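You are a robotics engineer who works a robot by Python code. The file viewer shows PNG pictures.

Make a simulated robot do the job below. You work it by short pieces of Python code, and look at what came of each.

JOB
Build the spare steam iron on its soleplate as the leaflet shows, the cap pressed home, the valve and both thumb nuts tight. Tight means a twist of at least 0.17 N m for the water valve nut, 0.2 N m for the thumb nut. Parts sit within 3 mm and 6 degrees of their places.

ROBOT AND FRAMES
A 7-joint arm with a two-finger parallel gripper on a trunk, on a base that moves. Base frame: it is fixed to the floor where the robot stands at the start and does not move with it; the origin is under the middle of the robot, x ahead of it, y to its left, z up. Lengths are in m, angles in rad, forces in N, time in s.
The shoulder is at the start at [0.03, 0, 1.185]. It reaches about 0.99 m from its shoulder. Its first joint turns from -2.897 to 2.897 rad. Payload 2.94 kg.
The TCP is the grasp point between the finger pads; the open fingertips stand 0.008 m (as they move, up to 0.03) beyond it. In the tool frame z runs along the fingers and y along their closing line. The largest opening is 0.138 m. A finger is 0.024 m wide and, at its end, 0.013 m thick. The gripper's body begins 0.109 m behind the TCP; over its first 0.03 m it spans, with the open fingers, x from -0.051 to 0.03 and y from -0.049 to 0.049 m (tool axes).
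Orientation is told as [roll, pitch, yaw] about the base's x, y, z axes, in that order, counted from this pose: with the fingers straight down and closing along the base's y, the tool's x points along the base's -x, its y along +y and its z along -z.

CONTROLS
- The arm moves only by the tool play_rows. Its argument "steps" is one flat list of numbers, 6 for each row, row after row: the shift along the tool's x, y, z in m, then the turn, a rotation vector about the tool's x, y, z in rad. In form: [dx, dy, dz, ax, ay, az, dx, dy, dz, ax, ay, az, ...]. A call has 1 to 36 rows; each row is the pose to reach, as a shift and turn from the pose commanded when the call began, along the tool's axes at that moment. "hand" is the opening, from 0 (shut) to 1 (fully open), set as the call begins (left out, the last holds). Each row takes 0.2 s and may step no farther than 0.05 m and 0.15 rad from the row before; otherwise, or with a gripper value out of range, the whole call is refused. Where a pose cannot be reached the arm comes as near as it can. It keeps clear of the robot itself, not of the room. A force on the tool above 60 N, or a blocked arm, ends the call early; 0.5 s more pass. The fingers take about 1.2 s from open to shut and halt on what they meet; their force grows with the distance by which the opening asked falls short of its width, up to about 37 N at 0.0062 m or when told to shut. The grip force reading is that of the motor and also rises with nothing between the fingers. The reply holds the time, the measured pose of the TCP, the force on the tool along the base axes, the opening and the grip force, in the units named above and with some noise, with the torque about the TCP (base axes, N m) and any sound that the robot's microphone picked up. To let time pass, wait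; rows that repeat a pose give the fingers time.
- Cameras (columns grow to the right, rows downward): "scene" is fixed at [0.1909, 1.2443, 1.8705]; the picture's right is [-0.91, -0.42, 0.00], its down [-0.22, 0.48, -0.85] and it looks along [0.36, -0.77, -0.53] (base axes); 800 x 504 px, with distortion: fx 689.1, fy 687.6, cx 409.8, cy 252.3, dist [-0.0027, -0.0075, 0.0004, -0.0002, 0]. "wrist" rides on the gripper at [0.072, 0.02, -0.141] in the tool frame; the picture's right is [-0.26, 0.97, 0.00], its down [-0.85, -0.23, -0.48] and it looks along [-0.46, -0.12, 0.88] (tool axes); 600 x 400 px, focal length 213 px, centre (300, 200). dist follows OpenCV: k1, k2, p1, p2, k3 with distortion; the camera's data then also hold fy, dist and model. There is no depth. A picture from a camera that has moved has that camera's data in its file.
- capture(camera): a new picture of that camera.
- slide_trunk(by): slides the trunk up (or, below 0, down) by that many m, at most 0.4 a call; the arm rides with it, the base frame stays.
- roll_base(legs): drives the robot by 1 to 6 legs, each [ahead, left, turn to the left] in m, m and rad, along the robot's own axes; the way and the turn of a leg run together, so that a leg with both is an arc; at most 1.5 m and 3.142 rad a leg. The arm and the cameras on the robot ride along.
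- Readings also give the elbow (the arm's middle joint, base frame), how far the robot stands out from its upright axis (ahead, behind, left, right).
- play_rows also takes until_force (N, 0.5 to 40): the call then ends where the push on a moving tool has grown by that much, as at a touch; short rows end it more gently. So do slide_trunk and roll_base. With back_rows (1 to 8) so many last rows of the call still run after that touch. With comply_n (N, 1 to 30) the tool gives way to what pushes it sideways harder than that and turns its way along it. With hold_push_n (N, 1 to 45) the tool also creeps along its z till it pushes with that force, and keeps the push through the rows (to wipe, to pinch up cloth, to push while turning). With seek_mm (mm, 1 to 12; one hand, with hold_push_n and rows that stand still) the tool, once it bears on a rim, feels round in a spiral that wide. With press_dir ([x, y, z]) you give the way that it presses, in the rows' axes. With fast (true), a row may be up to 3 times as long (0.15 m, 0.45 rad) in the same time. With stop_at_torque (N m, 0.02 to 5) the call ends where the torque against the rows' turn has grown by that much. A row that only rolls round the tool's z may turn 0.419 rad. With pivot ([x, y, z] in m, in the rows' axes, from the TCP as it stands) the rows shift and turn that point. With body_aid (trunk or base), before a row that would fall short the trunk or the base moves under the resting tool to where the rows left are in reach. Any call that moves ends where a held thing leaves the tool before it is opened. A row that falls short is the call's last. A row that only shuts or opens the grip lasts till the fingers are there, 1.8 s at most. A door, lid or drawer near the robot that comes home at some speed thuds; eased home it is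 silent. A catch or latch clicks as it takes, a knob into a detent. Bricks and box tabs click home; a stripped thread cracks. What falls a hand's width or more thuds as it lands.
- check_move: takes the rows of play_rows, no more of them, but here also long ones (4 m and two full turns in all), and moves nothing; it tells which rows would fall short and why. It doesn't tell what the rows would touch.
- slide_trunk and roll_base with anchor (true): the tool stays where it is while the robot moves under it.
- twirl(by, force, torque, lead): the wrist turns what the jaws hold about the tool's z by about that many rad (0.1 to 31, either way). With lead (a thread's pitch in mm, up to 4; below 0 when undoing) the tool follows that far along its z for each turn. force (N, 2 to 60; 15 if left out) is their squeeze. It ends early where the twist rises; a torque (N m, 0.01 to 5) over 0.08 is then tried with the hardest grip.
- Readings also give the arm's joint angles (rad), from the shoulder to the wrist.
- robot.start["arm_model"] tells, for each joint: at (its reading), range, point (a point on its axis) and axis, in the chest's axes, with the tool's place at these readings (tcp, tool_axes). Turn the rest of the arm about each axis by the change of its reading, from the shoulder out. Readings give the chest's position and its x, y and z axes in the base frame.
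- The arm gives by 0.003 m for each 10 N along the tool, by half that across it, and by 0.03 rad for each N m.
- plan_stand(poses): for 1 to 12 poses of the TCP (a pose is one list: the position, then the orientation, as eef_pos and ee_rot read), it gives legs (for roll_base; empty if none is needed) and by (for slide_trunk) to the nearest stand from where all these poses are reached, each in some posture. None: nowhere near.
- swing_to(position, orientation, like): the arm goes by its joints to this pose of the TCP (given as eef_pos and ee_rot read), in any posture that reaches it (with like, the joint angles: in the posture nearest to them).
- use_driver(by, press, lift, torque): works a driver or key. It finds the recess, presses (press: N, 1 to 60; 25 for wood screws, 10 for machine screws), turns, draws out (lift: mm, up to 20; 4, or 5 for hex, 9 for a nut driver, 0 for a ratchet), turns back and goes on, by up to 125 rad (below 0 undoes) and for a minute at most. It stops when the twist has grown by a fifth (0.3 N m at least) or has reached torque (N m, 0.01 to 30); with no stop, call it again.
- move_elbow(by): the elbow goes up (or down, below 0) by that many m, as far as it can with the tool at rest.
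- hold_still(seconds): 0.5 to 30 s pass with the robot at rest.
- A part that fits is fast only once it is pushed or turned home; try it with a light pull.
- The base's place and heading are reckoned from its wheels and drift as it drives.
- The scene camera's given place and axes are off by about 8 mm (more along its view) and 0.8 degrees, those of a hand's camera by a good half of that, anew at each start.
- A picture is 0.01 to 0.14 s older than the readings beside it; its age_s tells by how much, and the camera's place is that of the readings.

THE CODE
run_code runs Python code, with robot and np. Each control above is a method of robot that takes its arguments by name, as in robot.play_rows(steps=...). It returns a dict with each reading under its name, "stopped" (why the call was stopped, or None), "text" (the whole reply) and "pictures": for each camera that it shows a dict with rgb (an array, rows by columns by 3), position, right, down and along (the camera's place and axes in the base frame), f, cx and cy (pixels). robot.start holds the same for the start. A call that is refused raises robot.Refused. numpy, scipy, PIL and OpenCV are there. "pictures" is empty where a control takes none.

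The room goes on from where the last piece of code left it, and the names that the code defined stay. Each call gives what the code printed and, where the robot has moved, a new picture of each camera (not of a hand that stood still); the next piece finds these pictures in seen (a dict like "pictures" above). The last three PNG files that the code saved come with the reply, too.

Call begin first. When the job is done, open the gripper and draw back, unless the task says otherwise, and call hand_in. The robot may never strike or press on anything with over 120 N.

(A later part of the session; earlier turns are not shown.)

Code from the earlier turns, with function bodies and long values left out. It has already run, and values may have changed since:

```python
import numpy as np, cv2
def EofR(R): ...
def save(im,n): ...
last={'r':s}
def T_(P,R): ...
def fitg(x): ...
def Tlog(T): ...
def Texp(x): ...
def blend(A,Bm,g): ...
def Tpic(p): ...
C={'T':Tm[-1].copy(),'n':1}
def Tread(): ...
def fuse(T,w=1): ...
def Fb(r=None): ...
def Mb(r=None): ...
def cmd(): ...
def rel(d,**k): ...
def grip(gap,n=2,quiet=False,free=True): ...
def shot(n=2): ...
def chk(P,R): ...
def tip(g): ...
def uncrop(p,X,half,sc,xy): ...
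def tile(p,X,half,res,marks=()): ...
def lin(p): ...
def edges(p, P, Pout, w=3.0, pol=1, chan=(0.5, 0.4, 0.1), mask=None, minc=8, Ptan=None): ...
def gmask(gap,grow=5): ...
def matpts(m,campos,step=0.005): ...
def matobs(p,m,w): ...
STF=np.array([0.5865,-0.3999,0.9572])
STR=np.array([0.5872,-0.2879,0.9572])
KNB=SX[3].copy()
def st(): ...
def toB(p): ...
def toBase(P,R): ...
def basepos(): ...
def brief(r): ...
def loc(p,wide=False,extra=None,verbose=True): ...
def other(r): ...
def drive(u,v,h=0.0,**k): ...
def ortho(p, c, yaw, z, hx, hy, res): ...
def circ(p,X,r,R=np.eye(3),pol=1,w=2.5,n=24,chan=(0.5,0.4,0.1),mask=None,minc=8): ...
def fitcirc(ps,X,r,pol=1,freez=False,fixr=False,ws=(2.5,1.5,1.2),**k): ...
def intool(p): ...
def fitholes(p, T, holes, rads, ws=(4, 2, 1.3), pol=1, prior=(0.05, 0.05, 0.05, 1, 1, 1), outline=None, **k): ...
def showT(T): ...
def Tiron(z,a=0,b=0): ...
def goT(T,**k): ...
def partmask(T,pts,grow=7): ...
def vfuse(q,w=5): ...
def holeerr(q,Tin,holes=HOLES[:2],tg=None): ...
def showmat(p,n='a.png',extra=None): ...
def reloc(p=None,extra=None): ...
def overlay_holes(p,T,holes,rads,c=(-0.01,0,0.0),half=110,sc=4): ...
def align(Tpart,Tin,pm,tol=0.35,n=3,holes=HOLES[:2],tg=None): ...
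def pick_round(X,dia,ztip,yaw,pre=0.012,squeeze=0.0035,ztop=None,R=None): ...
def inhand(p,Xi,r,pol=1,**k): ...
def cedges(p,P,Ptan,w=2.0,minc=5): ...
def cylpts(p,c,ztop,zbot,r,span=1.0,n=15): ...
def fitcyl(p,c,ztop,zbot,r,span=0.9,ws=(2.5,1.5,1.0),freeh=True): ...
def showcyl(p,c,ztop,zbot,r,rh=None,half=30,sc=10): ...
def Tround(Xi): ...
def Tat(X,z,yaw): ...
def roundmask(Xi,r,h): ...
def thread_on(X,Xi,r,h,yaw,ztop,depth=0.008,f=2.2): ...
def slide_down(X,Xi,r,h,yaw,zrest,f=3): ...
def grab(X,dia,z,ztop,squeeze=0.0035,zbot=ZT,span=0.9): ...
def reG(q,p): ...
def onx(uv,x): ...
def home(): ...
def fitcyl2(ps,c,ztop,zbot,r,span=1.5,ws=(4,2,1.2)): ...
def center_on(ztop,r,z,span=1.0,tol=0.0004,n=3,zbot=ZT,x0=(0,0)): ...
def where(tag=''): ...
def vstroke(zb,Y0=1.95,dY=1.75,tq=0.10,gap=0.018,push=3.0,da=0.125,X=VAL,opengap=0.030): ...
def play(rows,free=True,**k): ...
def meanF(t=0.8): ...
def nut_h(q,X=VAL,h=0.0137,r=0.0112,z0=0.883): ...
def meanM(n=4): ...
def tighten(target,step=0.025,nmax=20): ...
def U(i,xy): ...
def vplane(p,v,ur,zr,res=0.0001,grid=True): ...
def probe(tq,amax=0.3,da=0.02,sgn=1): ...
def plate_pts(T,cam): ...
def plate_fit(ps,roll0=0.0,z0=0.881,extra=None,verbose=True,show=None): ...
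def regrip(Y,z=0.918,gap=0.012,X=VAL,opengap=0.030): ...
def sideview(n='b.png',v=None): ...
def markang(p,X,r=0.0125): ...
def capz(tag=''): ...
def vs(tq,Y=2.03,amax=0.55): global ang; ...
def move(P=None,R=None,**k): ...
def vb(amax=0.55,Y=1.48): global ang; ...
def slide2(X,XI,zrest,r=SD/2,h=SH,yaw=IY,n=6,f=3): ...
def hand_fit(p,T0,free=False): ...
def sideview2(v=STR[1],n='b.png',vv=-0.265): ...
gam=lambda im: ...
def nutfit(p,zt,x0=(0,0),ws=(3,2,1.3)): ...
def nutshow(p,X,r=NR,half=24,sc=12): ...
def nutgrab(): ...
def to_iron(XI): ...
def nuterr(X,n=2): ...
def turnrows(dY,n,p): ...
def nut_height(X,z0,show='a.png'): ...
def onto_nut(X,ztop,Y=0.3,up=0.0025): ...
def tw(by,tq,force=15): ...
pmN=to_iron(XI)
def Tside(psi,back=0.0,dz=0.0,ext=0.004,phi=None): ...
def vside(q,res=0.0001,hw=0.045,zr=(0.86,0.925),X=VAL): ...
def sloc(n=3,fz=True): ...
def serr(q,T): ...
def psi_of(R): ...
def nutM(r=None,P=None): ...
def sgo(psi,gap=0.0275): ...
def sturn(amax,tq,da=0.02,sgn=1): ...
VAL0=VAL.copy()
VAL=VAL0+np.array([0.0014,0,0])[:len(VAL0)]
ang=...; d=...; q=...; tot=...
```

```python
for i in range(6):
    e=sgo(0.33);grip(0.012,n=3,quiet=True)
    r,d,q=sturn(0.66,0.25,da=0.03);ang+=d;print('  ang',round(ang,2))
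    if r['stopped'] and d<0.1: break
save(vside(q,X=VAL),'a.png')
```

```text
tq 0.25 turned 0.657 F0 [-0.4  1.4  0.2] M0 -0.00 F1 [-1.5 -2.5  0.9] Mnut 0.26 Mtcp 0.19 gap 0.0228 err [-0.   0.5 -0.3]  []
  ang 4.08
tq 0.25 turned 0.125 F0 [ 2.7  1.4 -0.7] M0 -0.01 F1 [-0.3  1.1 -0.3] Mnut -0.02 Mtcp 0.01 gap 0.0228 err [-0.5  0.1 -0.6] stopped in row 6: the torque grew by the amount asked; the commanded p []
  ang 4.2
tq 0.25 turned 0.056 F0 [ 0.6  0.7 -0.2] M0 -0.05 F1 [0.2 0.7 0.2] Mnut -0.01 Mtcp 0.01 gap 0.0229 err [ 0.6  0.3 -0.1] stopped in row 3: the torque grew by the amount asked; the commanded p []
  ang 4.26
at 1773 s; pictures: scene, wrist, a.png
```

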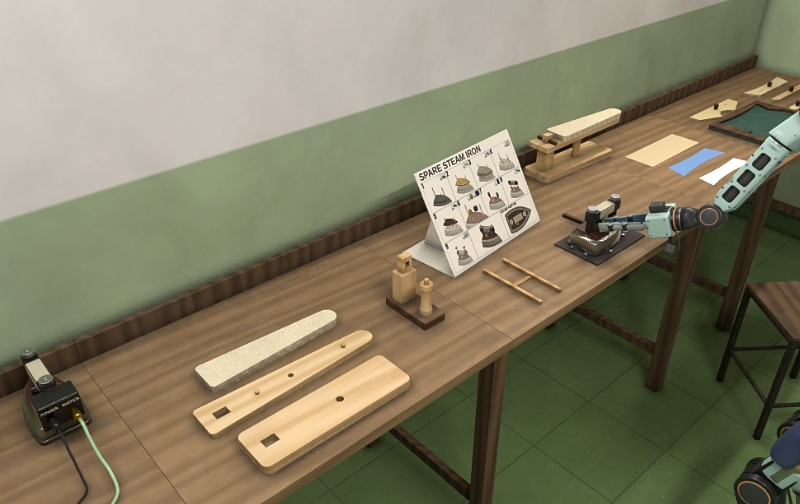

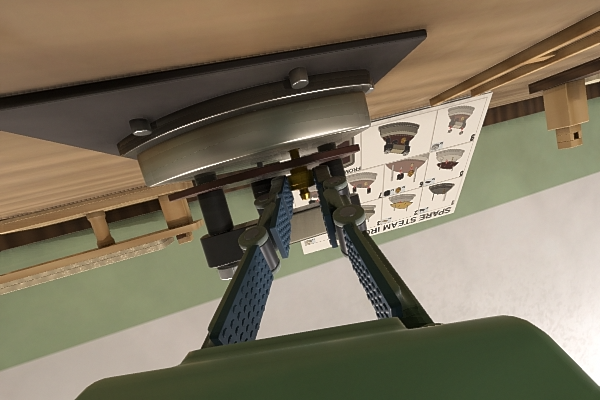

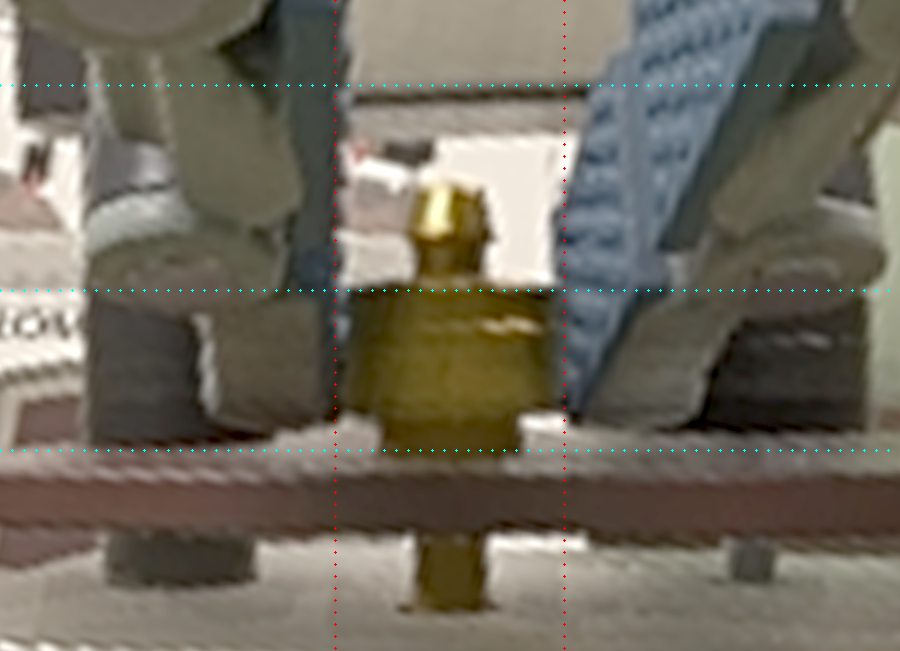

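```python
def side_out():
    sgo(0.0,gap=0.029)
    r=goT(Tside(0,0.07),quiet=True,ds=0.006,until_force=4,free=False)
    if r['stopped']: raise Exception('touch')
    grip(0.10,n=2,quiet=True)
    q=loc(shot(4),verbose=False);save(vside(q,res=0.00016,hw=0.105,zr=(0.82,0.97),X=np.r_[0.587,-0.345]),'b.png')
    goT(Tside(0,0.09,dz=0.05),quiet=True,ds=0.02)
    move([0.46,-0.324,1.04],[0,-0.5,0],quiet=True,da=0.08)
    move([0.42,-0.33,1.10],[0,0,0],quiet=True,da=0.08)
    grip(0.06,n=2,quiet=True)
    return q
def base_front():
    move([0.32,-0.33,1.12],[0,0,0],quiet=True)
    drive(0.08,-0.35)
    move([0.585,-0.345,1.05],[0,0,0],quiet=True,hold=2)
    q=reloc(None,None);q=loc(shot(2));print(basepos())
qs=side_out()
base_front()
other(robot.move_elbow(by=0.4))
```

```text
t 1790.8 pos [ 0.5586 -0.3496  1.1208] rot [-0.002  0.002  0.003] F [-0.6  0.3  0.4] M [-0.01  0.02 -0.02] gap 0.0599 gf 0.0 stop 
base [ 0.0773 -0.3491  1.1953 -0.0021] elbow [0.1442, -0.3404, 1.516] q [-0.757, 0.403, -0.939, 1.808, 0.36, 1.114, -0.311] out [0.533, 0.283, 0.283, 0.283] trunk [-0.415, 0.039]
drive took 2.1 for 0.242
loc d(mrad,mm) [-0.03  0.08 -0.25  2.89 -0.01  0.03] n [21, 44, 25, 22] med 0.062
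loc d(mrad,mm) [-0.02  0.08  0.01 -0.   -0.    0.03] n [21, 44, 25, 22] med 0.063
[ 0.0805 -0.3491  1.1954 -0.0024]
t 1793.7 pos [ 0.5862 -0.346   1.0497] rot [-0.002  0.     0.003] F [-0.2 -0.3 -0.5] M [-0.01 -0.03 -0.01] gap 0.0599 gf 0.0 stop 
base [ 0.0811 -0.3498  1.1971 -0.0024] elbow [0.1743, -0.389, 1.5058] q [-0.4, 0.466, -0.489, 1.808, 0.264, 0.934, -0.206] out [0.558, 0.283, 0.283, 0.283] trunk [-0.415, 0.039]
at 1794 s; pictures: scene, wrist, b.png
```

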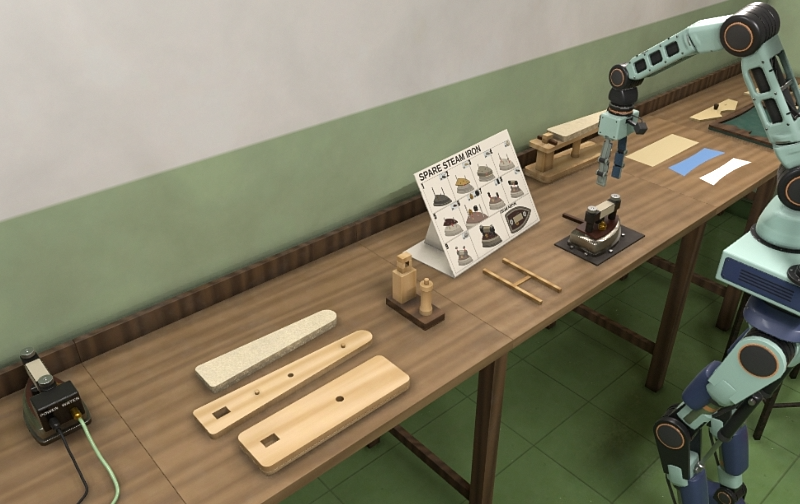

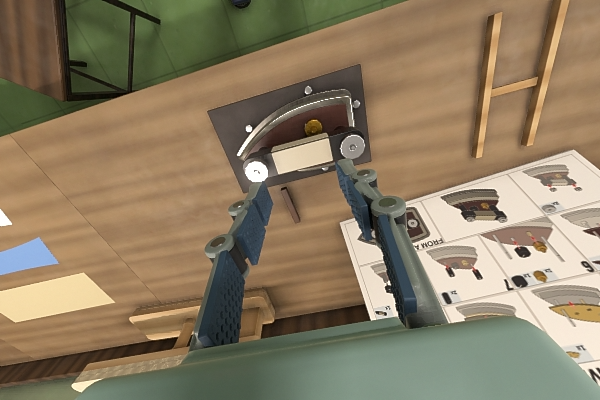

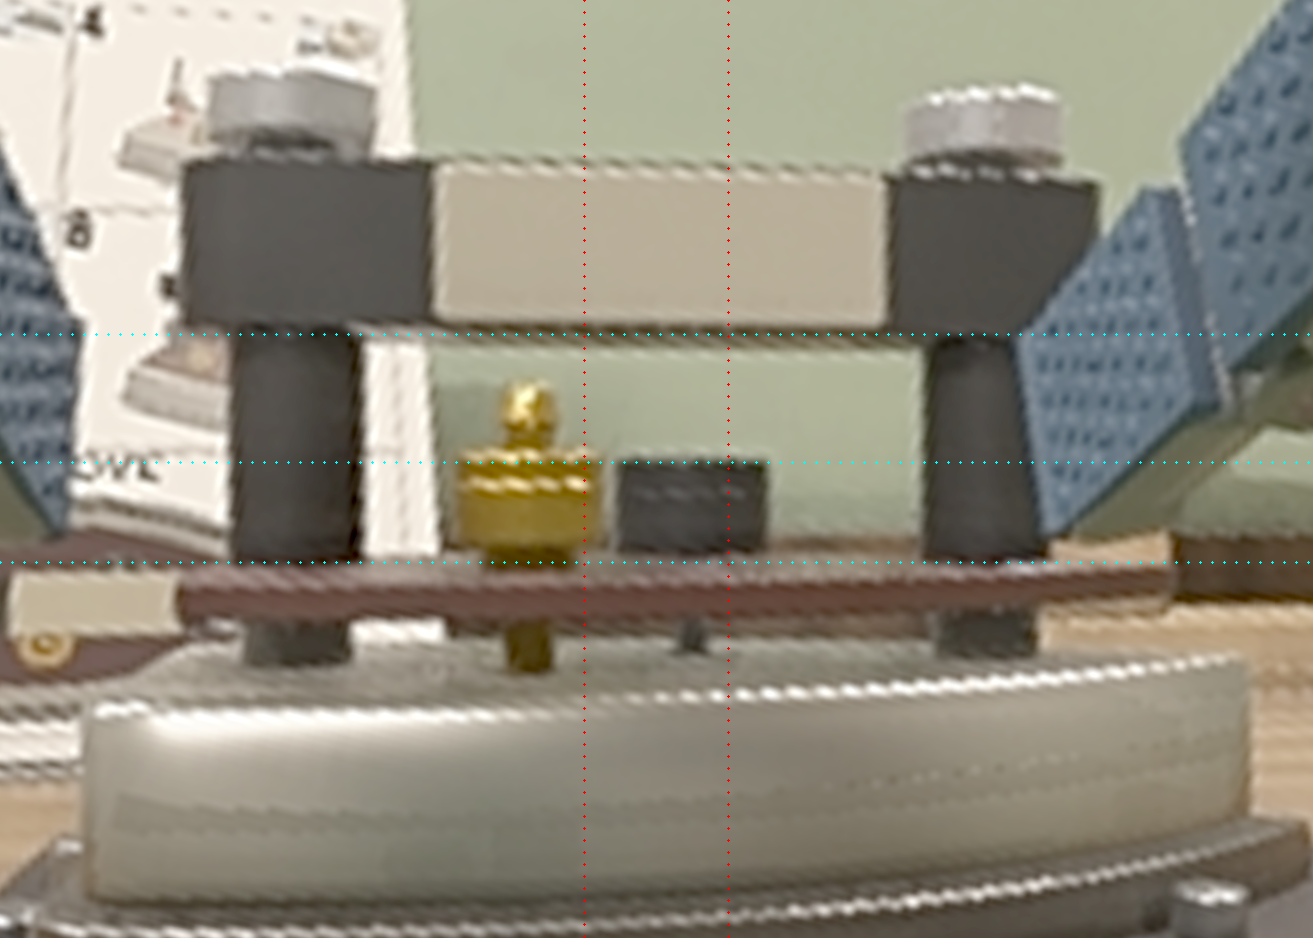

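```python
def ttight(X,tqs,Y=0.8,da=0.04):
    onto_nut(X,0.955,Y=Y,up=0.004)
    grip(0.014,n=3,quiet=True);print('F',Fb().round(1),'M',Mb().round(2));tot=0
    for tq in tqs:
        for k in range(3):
            r,d=probe(tq,amax=da*30,da=da);tot+=d
            if r['stopped'] or tot>3.3: break
            # unwind the arm so that the next stop counts from zero
            play([np.r_[0,0,0,0,0,-0.006]]*2,free=False)
        if tot>3.3: break
    print('total',round(tot,2))
    grip(0.036,n=3,quiet=True)
    q=loc(shot(2),extra=pmN,verbose=False);C['T']=T_(q['tcp'],q['R']);C['n']=4
    move([X[0],X[1],1.01],ds=0.01,quiet=True,until_force=4)
    if EofR(cmd()[1])[2]<-1.5 or EofR(cmd()[1])[2]>2: move(None,[0,0,-1.2],quiet=True)
    return tot
ttight(STF,[0.1,0.15,0.2])
ttight(STR,[0.1,0.15,0.2])
```

```text
at [0.1  1.3  0.55]
F [ 0.4  0.8 -0.4] M [-0.01  0.06  0.01]
tq 0.1 turned 0.027 M [-0.   -0.02 -0.04] F [-1.3  1.1 -0.2] gap 0.0251 stopped in row 3: the torque grew by the amount as
tq 0.15 turned 0.883 M [ 0.03  0.03 -0.05] F [-0.5  0.2  0.5] gap 0.0251 stopped in row 23: the torque grew by the amount a
tq 0.2 turned 0.677 M [ 0.02 -0.   -0.08] F [ 0.4 -0.1  0.9] gap 0.0251 stopped in row 18: the torque grew by the amount a
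total 1.59
at [-0.3   0.64 -0.47]
F [-0.2  0.  -0.4] M [0.   0.04 0.  ]
tq 0.1 turned 0.56 M [-0.04  0.05 -0.04] F [-0.8  0.3  0.1] gap 0.0268 stopped in row 16: the torque grew by the amount a
tq 0.15 turned 0.806 M [ 0.01  0.07 -0.07] F [-0.3  1.  -0.3] gap 0.0268 stopped in row 22: the torque grew by the amount a
tq 0.2 turned 0.653 M [ 0.    0.   -0.07] F [ 0.8 -0.3  1. ] gap 0.0268 stopped in row 18: the torque grew by the amount a
total 2.02
at 1844 s; pictures: scene, wrist
```

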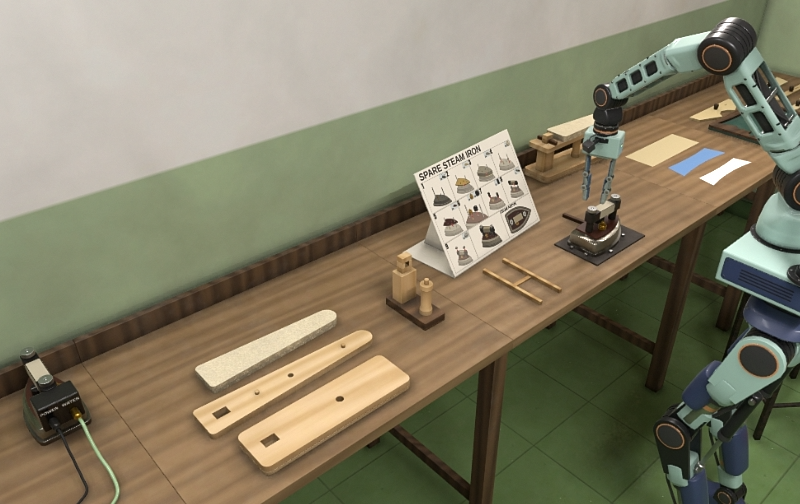

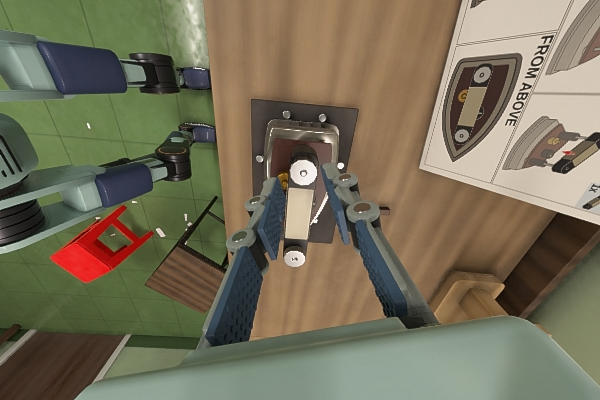

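```python
def ttight(X,tq,Y=0.8,da=0.05,nmax=3):
    tot=0
    for k in range(nmax):
        onto_nut(X,0.9545,Y=Y,up=0.004)
        grip(0.014,n=3,quiet=True);M0=Mb()[2]
        r,d=probe(tq,amax=da*34,da=da);tot+=d;print('   M0',M0,[l for l in r['text'].split('\n') if 'heard' in l])
        grip(0.036,n=3,quiet=True)
        q=loc(shot(2),extra=pmN,verbose=False);C['T']=T_(q['tcp'],q['R']);C['n']=4
        move([X[0],X[1],1.005],ds=0.01,quiet=True,until_force=4)
        if r['stopped']: break
    print('total',round(tot,2));return tot
for tq in (0.26,0.32):
    ttight(STF,tq);ttight(STR,tq)
```

```text
at [0.06 0.01 0.33]
tq 0.26 turned 1.095 M [ 0.01  0.   -0.12] F [-0.1  0.3  0.1] gap 0.0248 stopped in row 24: the torque grew by the amount a
   M0 0.0 []
total 1.09
at [-0.03 -0.43  0.38]
tq 0.26 turned 1.186 M [-0.    0.03 -0.12] F [ 0.3  0.  -0.4] gap 0.0252 stopped in row 26: the torque grew by the amount a
   M0 0.02 []
total 1.19
at [-0.48 -0.38 -0.31]
tq 0.32 turned 0.785 M [ 0.03 -0.02 -0.13] F [-0.9 -0.3 -0.6] gap 0.025 stopped in row 18: the torque grew by the amount a
   M0 0.0 []
total 0.79
at [-0.04 -0.25  0.07]
tq 0.32 turned 0.557 M [ 0.   -0.03 -0.11] F [ 0.5 -0.8  0.8] gap 0.0251 stopped in row 12: the torque grew by the amount a
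   M0 0.02 []
total 0.56
at 1903 s; pictures: scene, wrist
```

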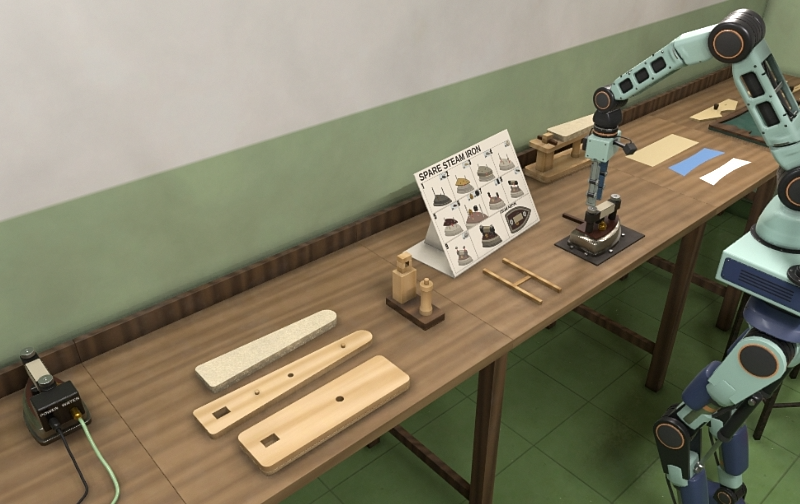

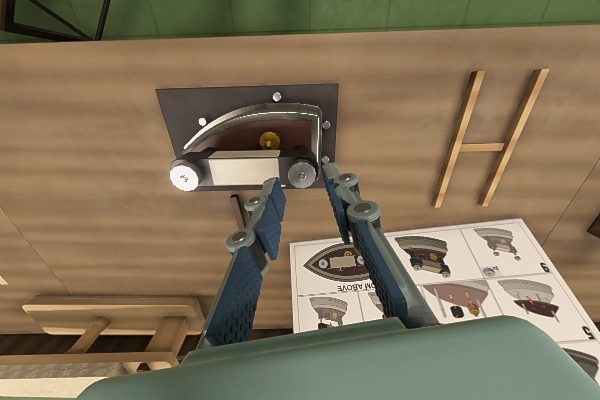

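```python
def side_in():
    grip(0.06,n=2,quiet=True)
    move([0.57,-0.33,1.10],[0,0,0],quiet=True)
    home()
    drive(-0.16,-0.33)
    move([0.53,-0.335,1.05],[0,0,0],quiet=True,hold=2)
    q=reloc(None,None);q=loc(shot(2));print(basepos())
    move([0.46,-0.324,1.03],[0,-0.5,0],quiet=True,da=0.08)
    goT(Tside(0,0.08,dz=0.04),quiet=True,da=0.08,ds=0.02)
    grip(0.029,n=2,quiet=True)
    r=goT(Tside(0,0.05),quiet=True,ds=0.008,until_force=3,hold=2)
    q=sloc();print(serr(q,Tside(0,0.05)))
    r=goT(Tside(0,0.02),quiet=True,ds=0.005,until_force=3,hold=2,free=False)
    q=sloc();e=serr(q,Tside(0,0.02));print(e)
    if r['stopped'] or np.abs(e[:3]).max()>1.8: raise Exception('off')
    r=goT(Tside(0,0.0),quiet=True,ds=0.002,until_force=2.5,hold=2,free=False)
    if r['stopped']: raise Exception('touch')
    q=sloc();print(serr(q,Tside(0,0.0)),Fb(),Mb());return q
q=side_in()
save(vside(q,X=VAL),'a.png')
e=sgo(0.33);grip(0.012,n=3,quiet=True)
tot=0
for tq in (0.12,0.16,0.20,0.24):
    r,d,q=sturn(0.12,tq,da=0.02);ang+=d;tot+=d
    if not r['stopped'] or tot>0.5: break
print(ang)
```

```text
t 1908.4 pos [ 0.283  -0.3283  1.1188] rot [ 0.001 -0.001  0.001] F [ 0.9 -0.7 -1.1] M [ 0.06 -0.03  0.01] gap 0.0601 gf 0.0 stop 
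base [-0.1556 -0.3298  1.1957  0.0009] elbow [-0.1292, -0.2769, 1.542] q [-0.447, 0.185, -0.496, 1.951, 0.105, 1.028, -0.096] out [0.491, 0.283, 0.283, 0.283] trunk [-0.415, 0.038]
drive took 2.0 for 0.241
loc d(mrad,mm) [ 0.02  0.   -0.63 -5.71 -0.84 -0.15] n [0, 44, 11, 12] med 0.063
loc d(mrad,mm) [ 0.02  0.   -0.   -0.   -0.   -0.16] n [0, 44, 11, 12] med 0.067
[-0.1616 -0.3304  1.1957  0.0003]
[ 1.1  0.3 -1.7  0.3  2.7 -2.3]
[-0.   0.8 -0.5  0.3  3.8 -1.9]
[-0.6  0.   0.3 -5.6 -3.2 -2.2] [-0.012  -0.2233 -0.8   ] [ 0.0159 -0.0367  0.02  ]
tq 0.12 turned 0.008 F0 [-0.4  0.7 -0.2] M0 -0.04 F1 [ 0.2 -0.4 -0.2] Mnut -0.10 Mtcp -0.11 gap 0.0229 err [-0.  -0.1  0.1] stopped in row 2: the torque grew by the amount asked; the commanded p []
tq 0.16 turned 0.006 F0 [ 0.2 -0.4 -0.2] M0 -0.10 F1 [-0.3  0.3 -0.1] Mnut -0.13 Mtcp -0.12 gap 0.0229 err [-0.1  0.1  0.1] stopped in row 3: the torque grew by the amount asked; the commanded p []
tq 0.2 turned 0.006 F0 [-0.3  0.3 -0.1] M0 -0.13 F1 [-0.7 -0.1 -0.3] Mnut -0.13 Mtcp -0.13 gap 0.0229 err [-0.1  0.   0.1] stopped in row 3: the torque grew by the amount asked; the commanded p []
tq 0.24 turned 0.010 F0 [-0.7 -0.1 -0.3] M0 -0.13 F1 [0.8 0.6 0.9] Mnut -0.13 Mtcp -0.12 gap 0.0229 err [-0.1  0.   0.1] stopped in row 3: the torque grew by the amount asked; the commanded p []
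4.290699015244277
at 1931 s; pictures: scene, wrist, a.png
```

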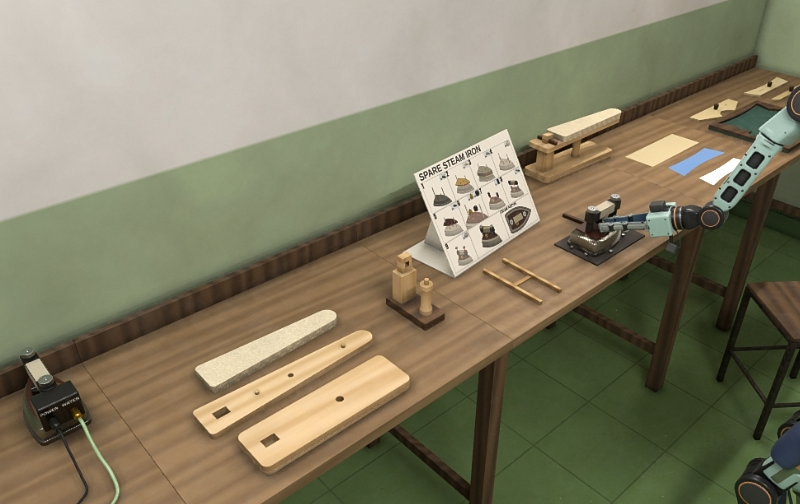

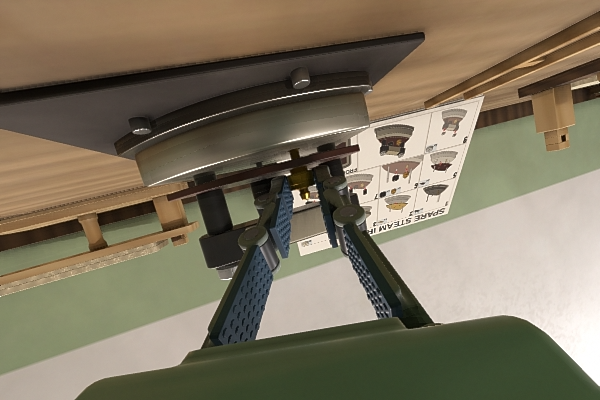

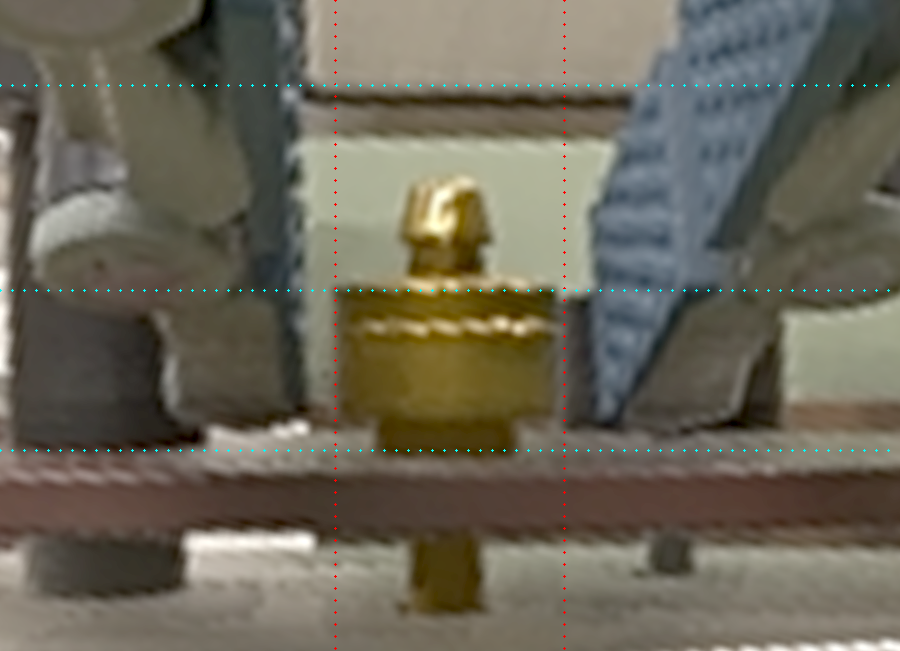

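```python
for tq in (0.20,0.25,0.30):
    e=sgo(0.30);grip(0.012,n=3,quiet=True)
    r,d,q=sturn(0.6,tq,da=0.02);ang+=d;print('  ang',round(ang,2))
```

```text
tq 0.2 turned 0.010 F0 [-0.2  0.1  0.3] M0 -0.04 F1 [0.  0.2 0.7] Mnut -0.14 Mtcp -0.13 gap 0.023 err [-0.   0.2  0.1] stopped in row 2: the torque grew by the amount asked; the commanded p []
  ang 4.3
tq 0.25 turned 0.010 F0 [0.  0.4 0.1] M0 -0.07 F1 [ 0.3 -0.3  0.7] Mnut -0.10 Mtcp -0.11 gap 0.0228 err [-0.1 -0.   0.1] stopped in row 3: the torque grew by the amount asked; the commanded p []
  ang 4.31
tq 0.3 turned 0.007 F0 [ 0.5  0.  -0.1] M0 -0.05 F1 [ 0.9 -0.4  0.1] Mnut -0.04 Mtcp -0.06 gap 0.023 err [-0.2 -0.2 -0.1] stopped in row 3: the torque grew by the amount asked; the commanded p []
  ang 4.32
at 1941 s; pictures: scene, wrist
```

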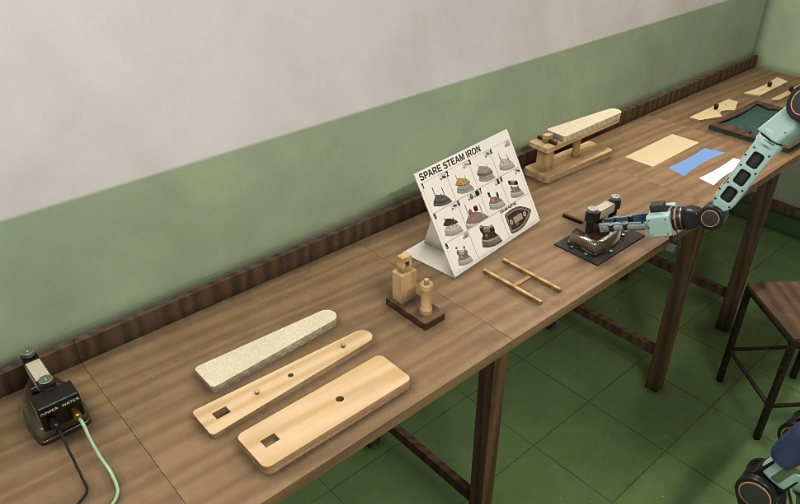

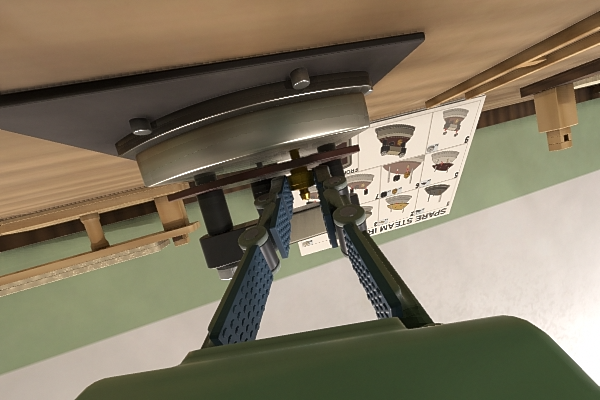

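```python
r,d,q=sturn(0.04,0.45,da=0.01);ang+=d
r=robot.hold_still(seconds=1.0);last['r']=r;print('held moment about nut',round(nutM(),2),Fb().round(1))
qs=side_out()
base_front()
```

```text
tq 0.45 turned 0.031 F0 [ 0.9 -0.4  0.1] M0 -0.05 F1 [ 0.3 -0.2  0.1] Mnut 0.24 Mtcp 0.23 gap 0.023 err [-0.2  0.2 -0.1]  []
held moment about nut 0.12 [-1.3 -0.6  0.4]
t 1959.4 pos [ 0.5626 -0.352   1.1195] rot [-0.002  0.007 -0.   ] F [ 0.6 -0.6 -0.4] M [0.01 0.09 0.  ] gap 0.0603 gf 0.1 stop 
base [ 0.0793 -0.3508  1.1967 -0.0022] elbow [0.1329, -0.3733, 1.5262] q [-0.52, 0.328, -0.63, 1.798, 0.213, 1.089, -0.187] out [0.536, 0.283, 0.283, 0.283] trunk [-0.416, 0.038]
drive took 1.6 for 0.243
loc d(mrad,mm) [-0.04  0.14 -2.99  2.66 -1.2   0.03] n [20, 44, 26, 22] med 0.061
loc d(mrad,mm) [-0.04  0.13 -0.01 -0.   -0.    0.02] n [20, 44, 26, 22] med 0.063
[ 0.0805 -0.3494  1.1963 -0.0052]
at 1961 s; pictures: scene, wrist, b.png
```

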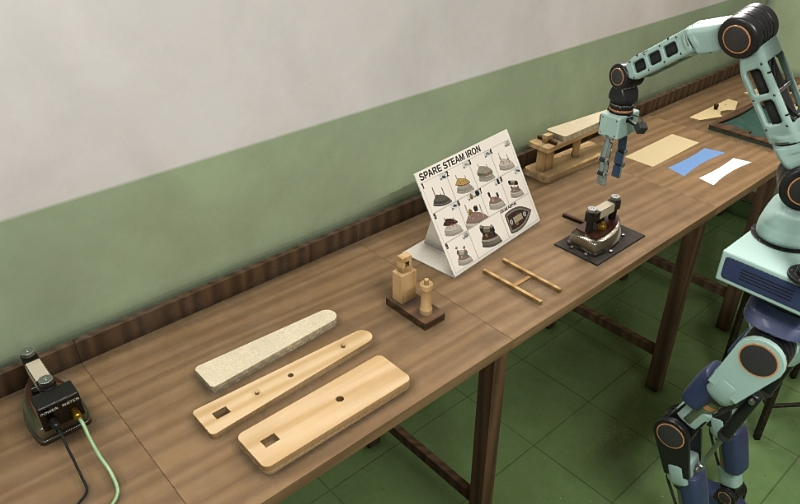

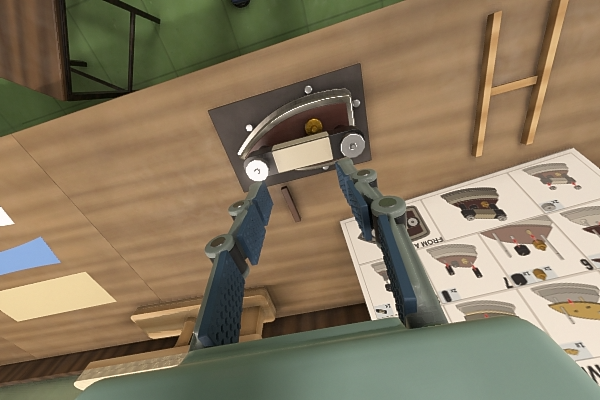

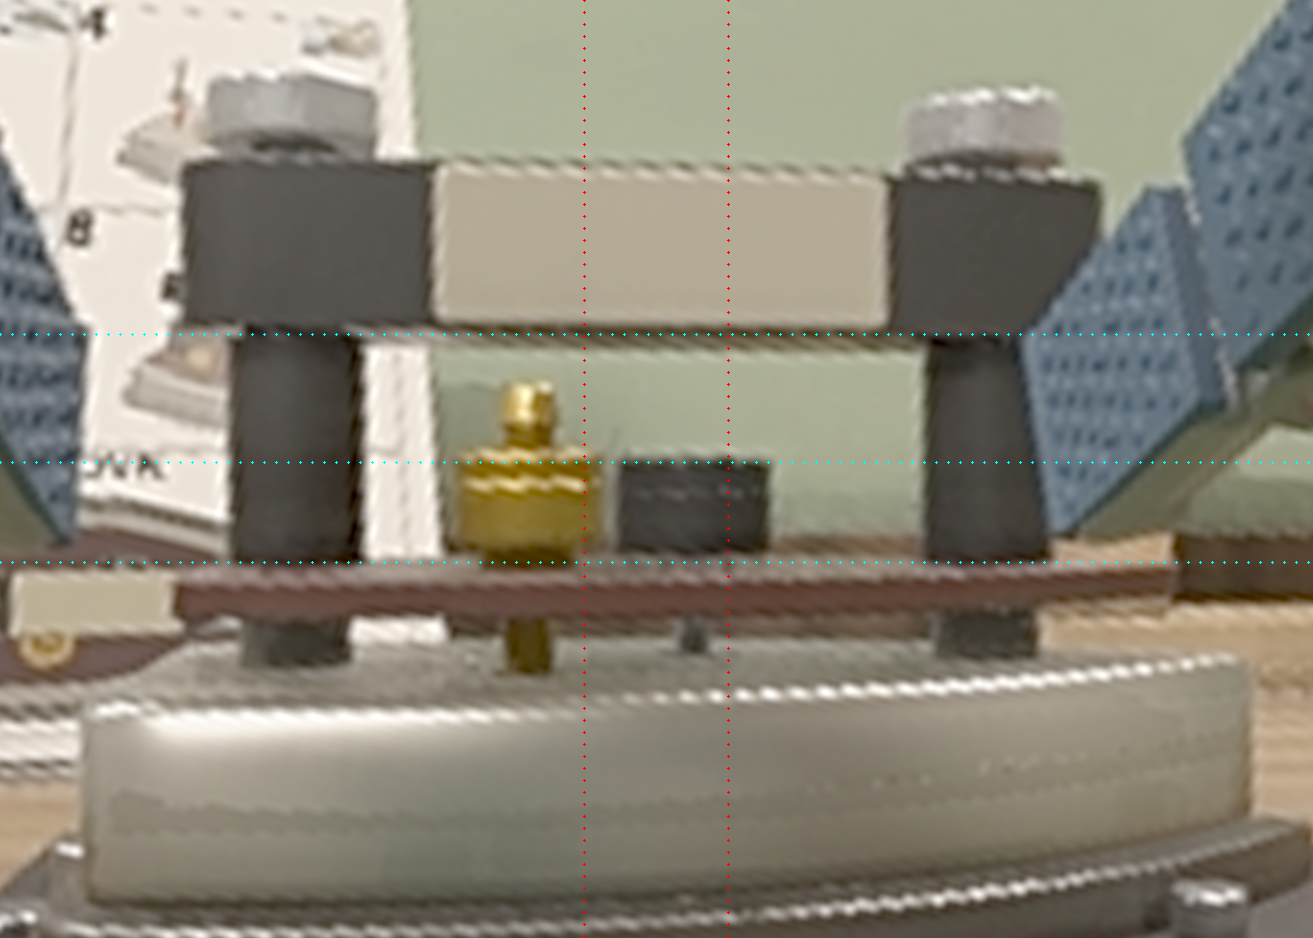

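```python
for X in (STF,STR):
    onto_nut(X,0.9545,Y=0.3,up=0.004)
    grip(0.014,n=3,quiet=True);print('M0',Mb()[2])
    r,d=probe(0.27,amax=0.6,da=0.02)
    r,d=probe(0.6,amax=0.06,da=0.012);print([l for l in r['text'].split('\n') if 'heard' in l])
    grip(0.036,n=3,quiet=True)
    q=loc(shot(2),extra=pmN,verbose=False);C['T']=T_(q['tcp'],q['R']);C['n']=4
    move([X[0],X[1],1.01],ds=0.01,quiet=True,until_force=4)
grip(0.138,n=2,quiet=True)
move([0.58,-0.25,1.04],[0,0,-1.57],quiet=True)
psv=sideview2()
```

```text
at [ 0.31 -0.1  -0.65]
M0 -0.01
tq 0.27 turned 0.263 M [ 0.02  0.01 -0.1 ] F [ 0.9 -0.7  0.1] gap 0.0246 stopped in row 15: the torque grew by the amount a
tq 0.6 turned 0.039 M [-0.02  0.01  0.6 ] F [ 0.2 -0.1  0. ] gap 0.0253 
[]
at [-0.33  0.73  0.91]
M0 -0.07
tq 0.27 turned 0.06 M [-0.01 -0.02 -0.06] F [-0.4 -0.7  0.2] gap 0.0243 stopped in row 4: the torque grew by the amount as
tq 0.6 turned 0.037 M [-0.02  0.02  0.59] F [ 0.9 -0.   0.4] gap 0.0252 
[]
at 2005 s; pictures: scene, wrist, b.png
```

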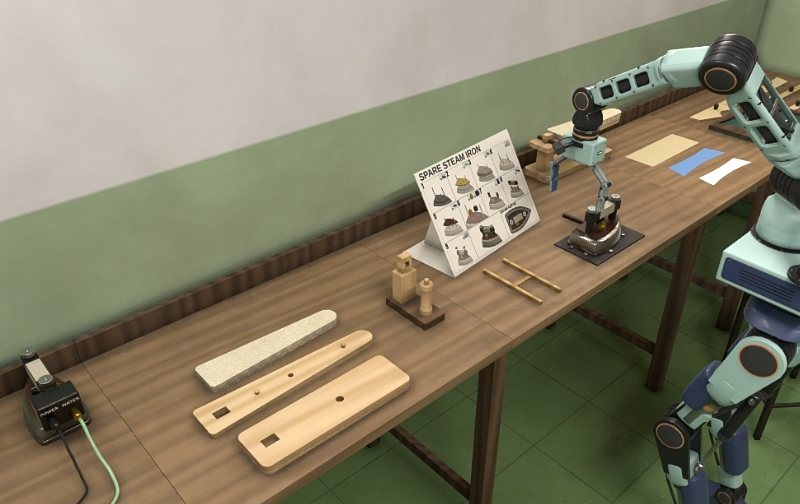

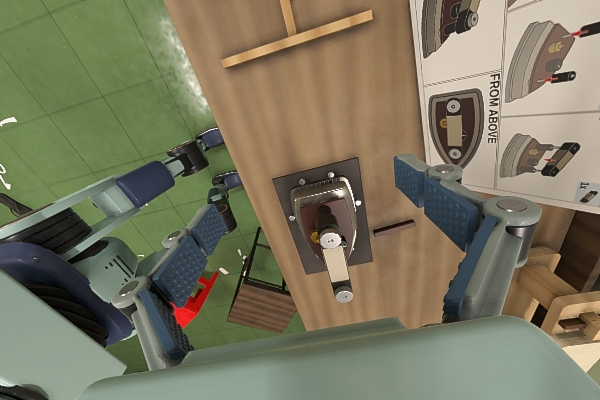

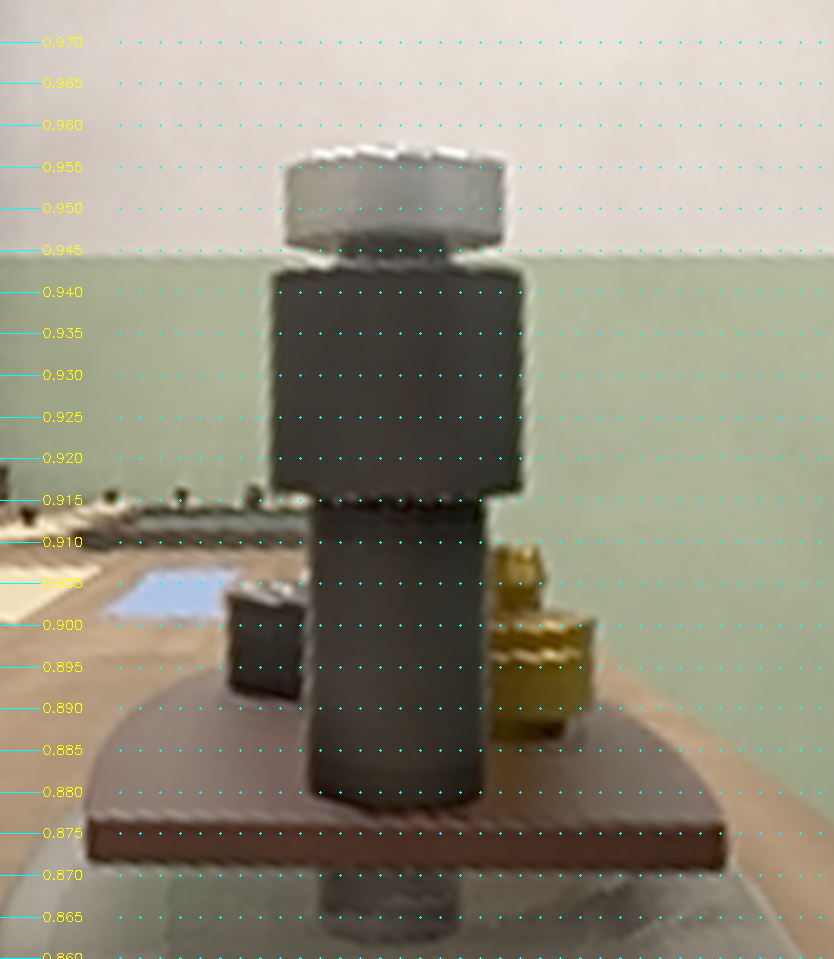

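```python
i0=vplane(psv,KNB[1],(0.575,0.635),(0.865,0.915))
grip(0.10,n=2,quiet=True)
move([0.575,-0.345,1.05],[0,0,-1.57],quiet=True)
move([0.585,-0.35,1.02],[0,0,-3.1],quiet=True,hold=2)
q=loc(shot(5))
i1=gam(ortho(q,np.r_[0.587,-0.345,0],0,0.8975,0.06,0.10,0.0002)[0])
print(markang(q,np.r_[KNB[:2],0.8975]))
move([0.585,-0.30,1.05],[0,0,-1.57],quiet=True)
move([0.62,-0.24,1.03],[0,0,-0.3],quiet=True,hold=2)
pl=shot(5)
save(i1,'a.png');save(i0,'c.png')
save(cv2.resize(np.ascontiguousarray(pl['rgb'][::-1,::-1]),None,fx=2.5,fy=2.5,interpolation=cv2.INTER_CUBIC),'b.png')
```

```text
loc d(mrad,mm) [ 0.13  0.01  1.19 -0.39  0.15 -0.27] n [44, 36, 15, 20] med 0.072
(np.float64(-177.4), np.float64(178.5), np.float64(1.5))
at 2016 s; pictures: scene, wrist, a.png, c.png, b.png
```

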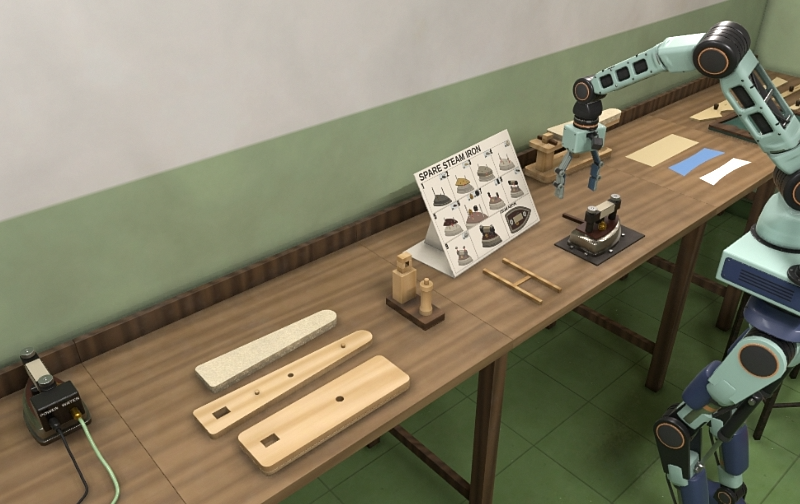

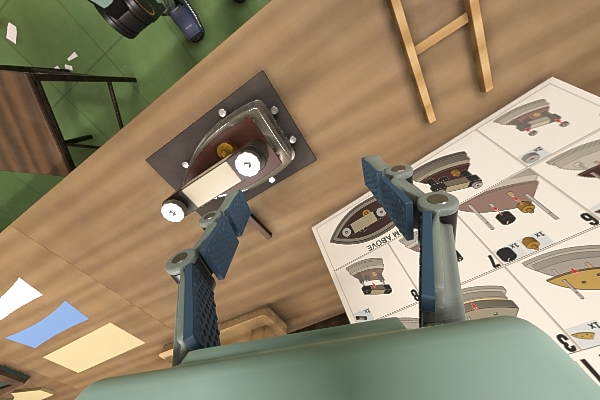

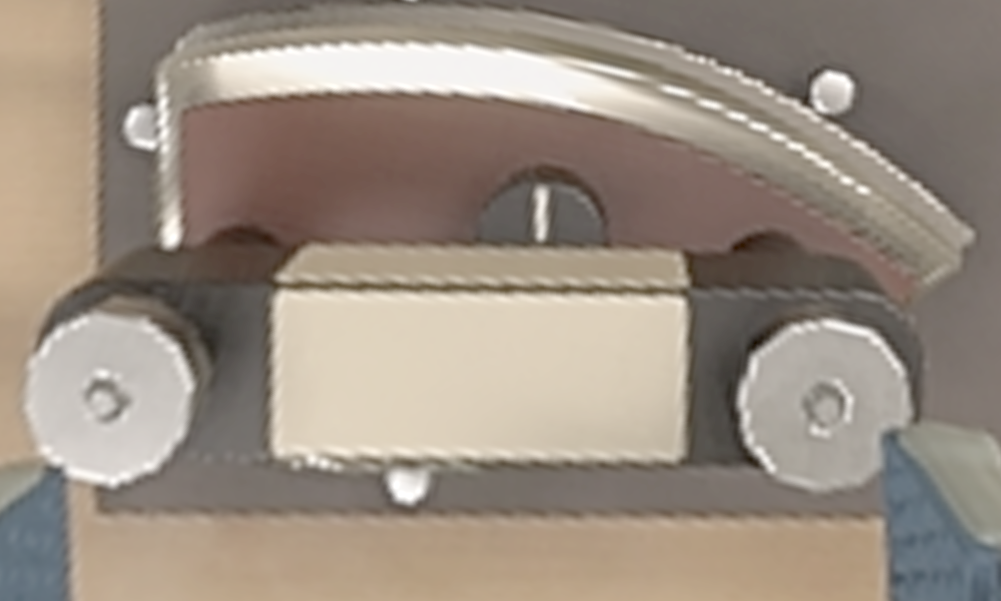

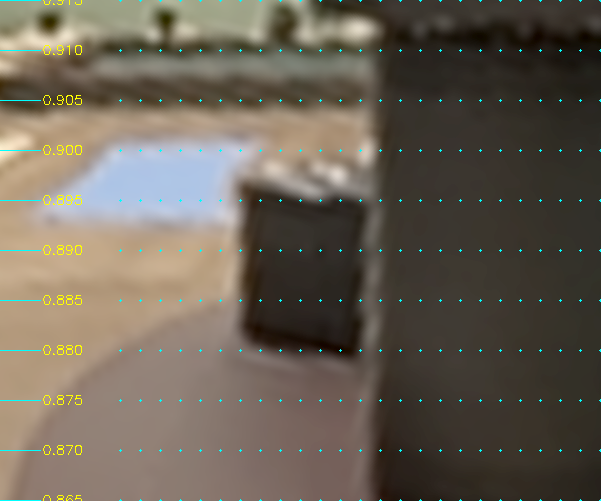

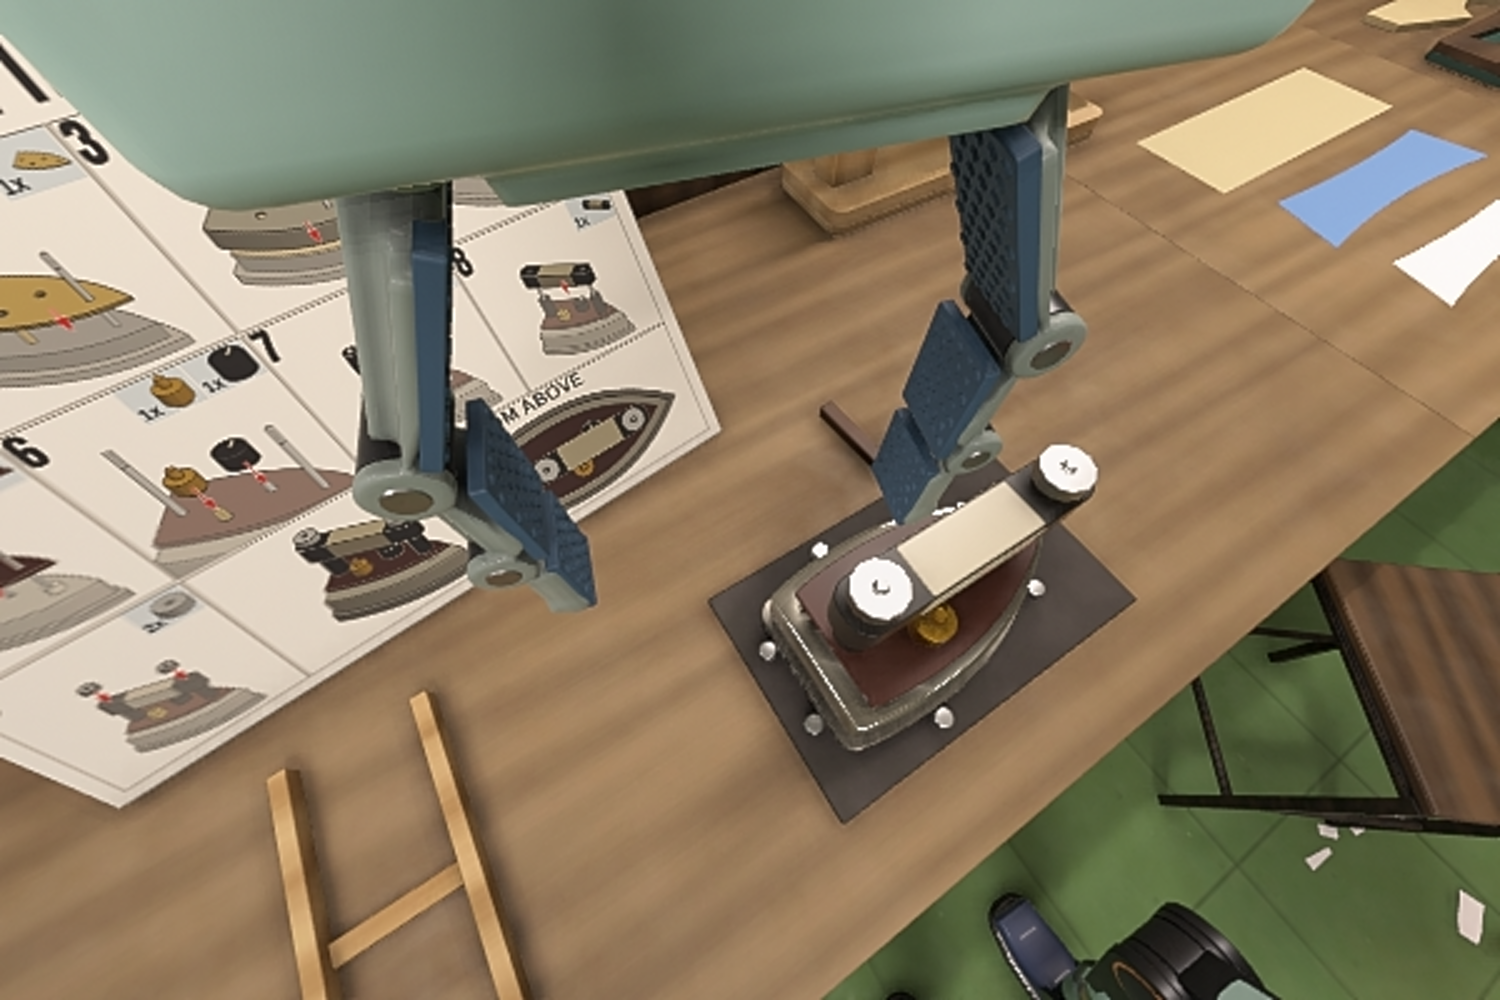

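```python
grip(0.138,n=2,quiet=True)
move([0.55,-0.33,1.15],[0,0,0],quiet=True)
home()
drive(-0.10,-0.33)
s1=robot.capture(camera='scene')['pictures']['scene']['rgb'];s0=robot.start['pictures']['scene']['rgb']
save(np.vstack([cv2.resize(s0,None,fx=1.5,fy=1.5),cv2.resize(s1,None,fx=1.5,fy=1.5)]),'a.png')
d=cv2.GaussianBlur(np.abs(s0.astype(float)-s1.astype(float)*s0.mean()/s1.mean()).max(2),(3,3),0)
save(cv2.resize(np.clip(d*3,0,255).astype(np.uint8),None,fx=1.5,fy=1.5),'b.png')
```

```text
t 2021.1 pos [ 0.3442 -0.3262  1.12  ] rot [ 0.003 -0.001  0.003] F [-0.6  0.1 -0.4] M [-0.02 -0.06  0.03] gap 0.1378 gf 0.1 stop 
base [-0.0966 -0.3314  1.1948  0.0035] elbow [-0.064, -0.2904, 1.5423] q [-0.595, 0.206, -0.66, 1.95, 0.15, 1.033, -0.134] out [0.491, 0.283, 0.283, 0.283] trunk [-0.415, 0.038]
drive took 1.7 for 0.182
at 2021 s; pictures: scene, wrist, a.png, b.png
```

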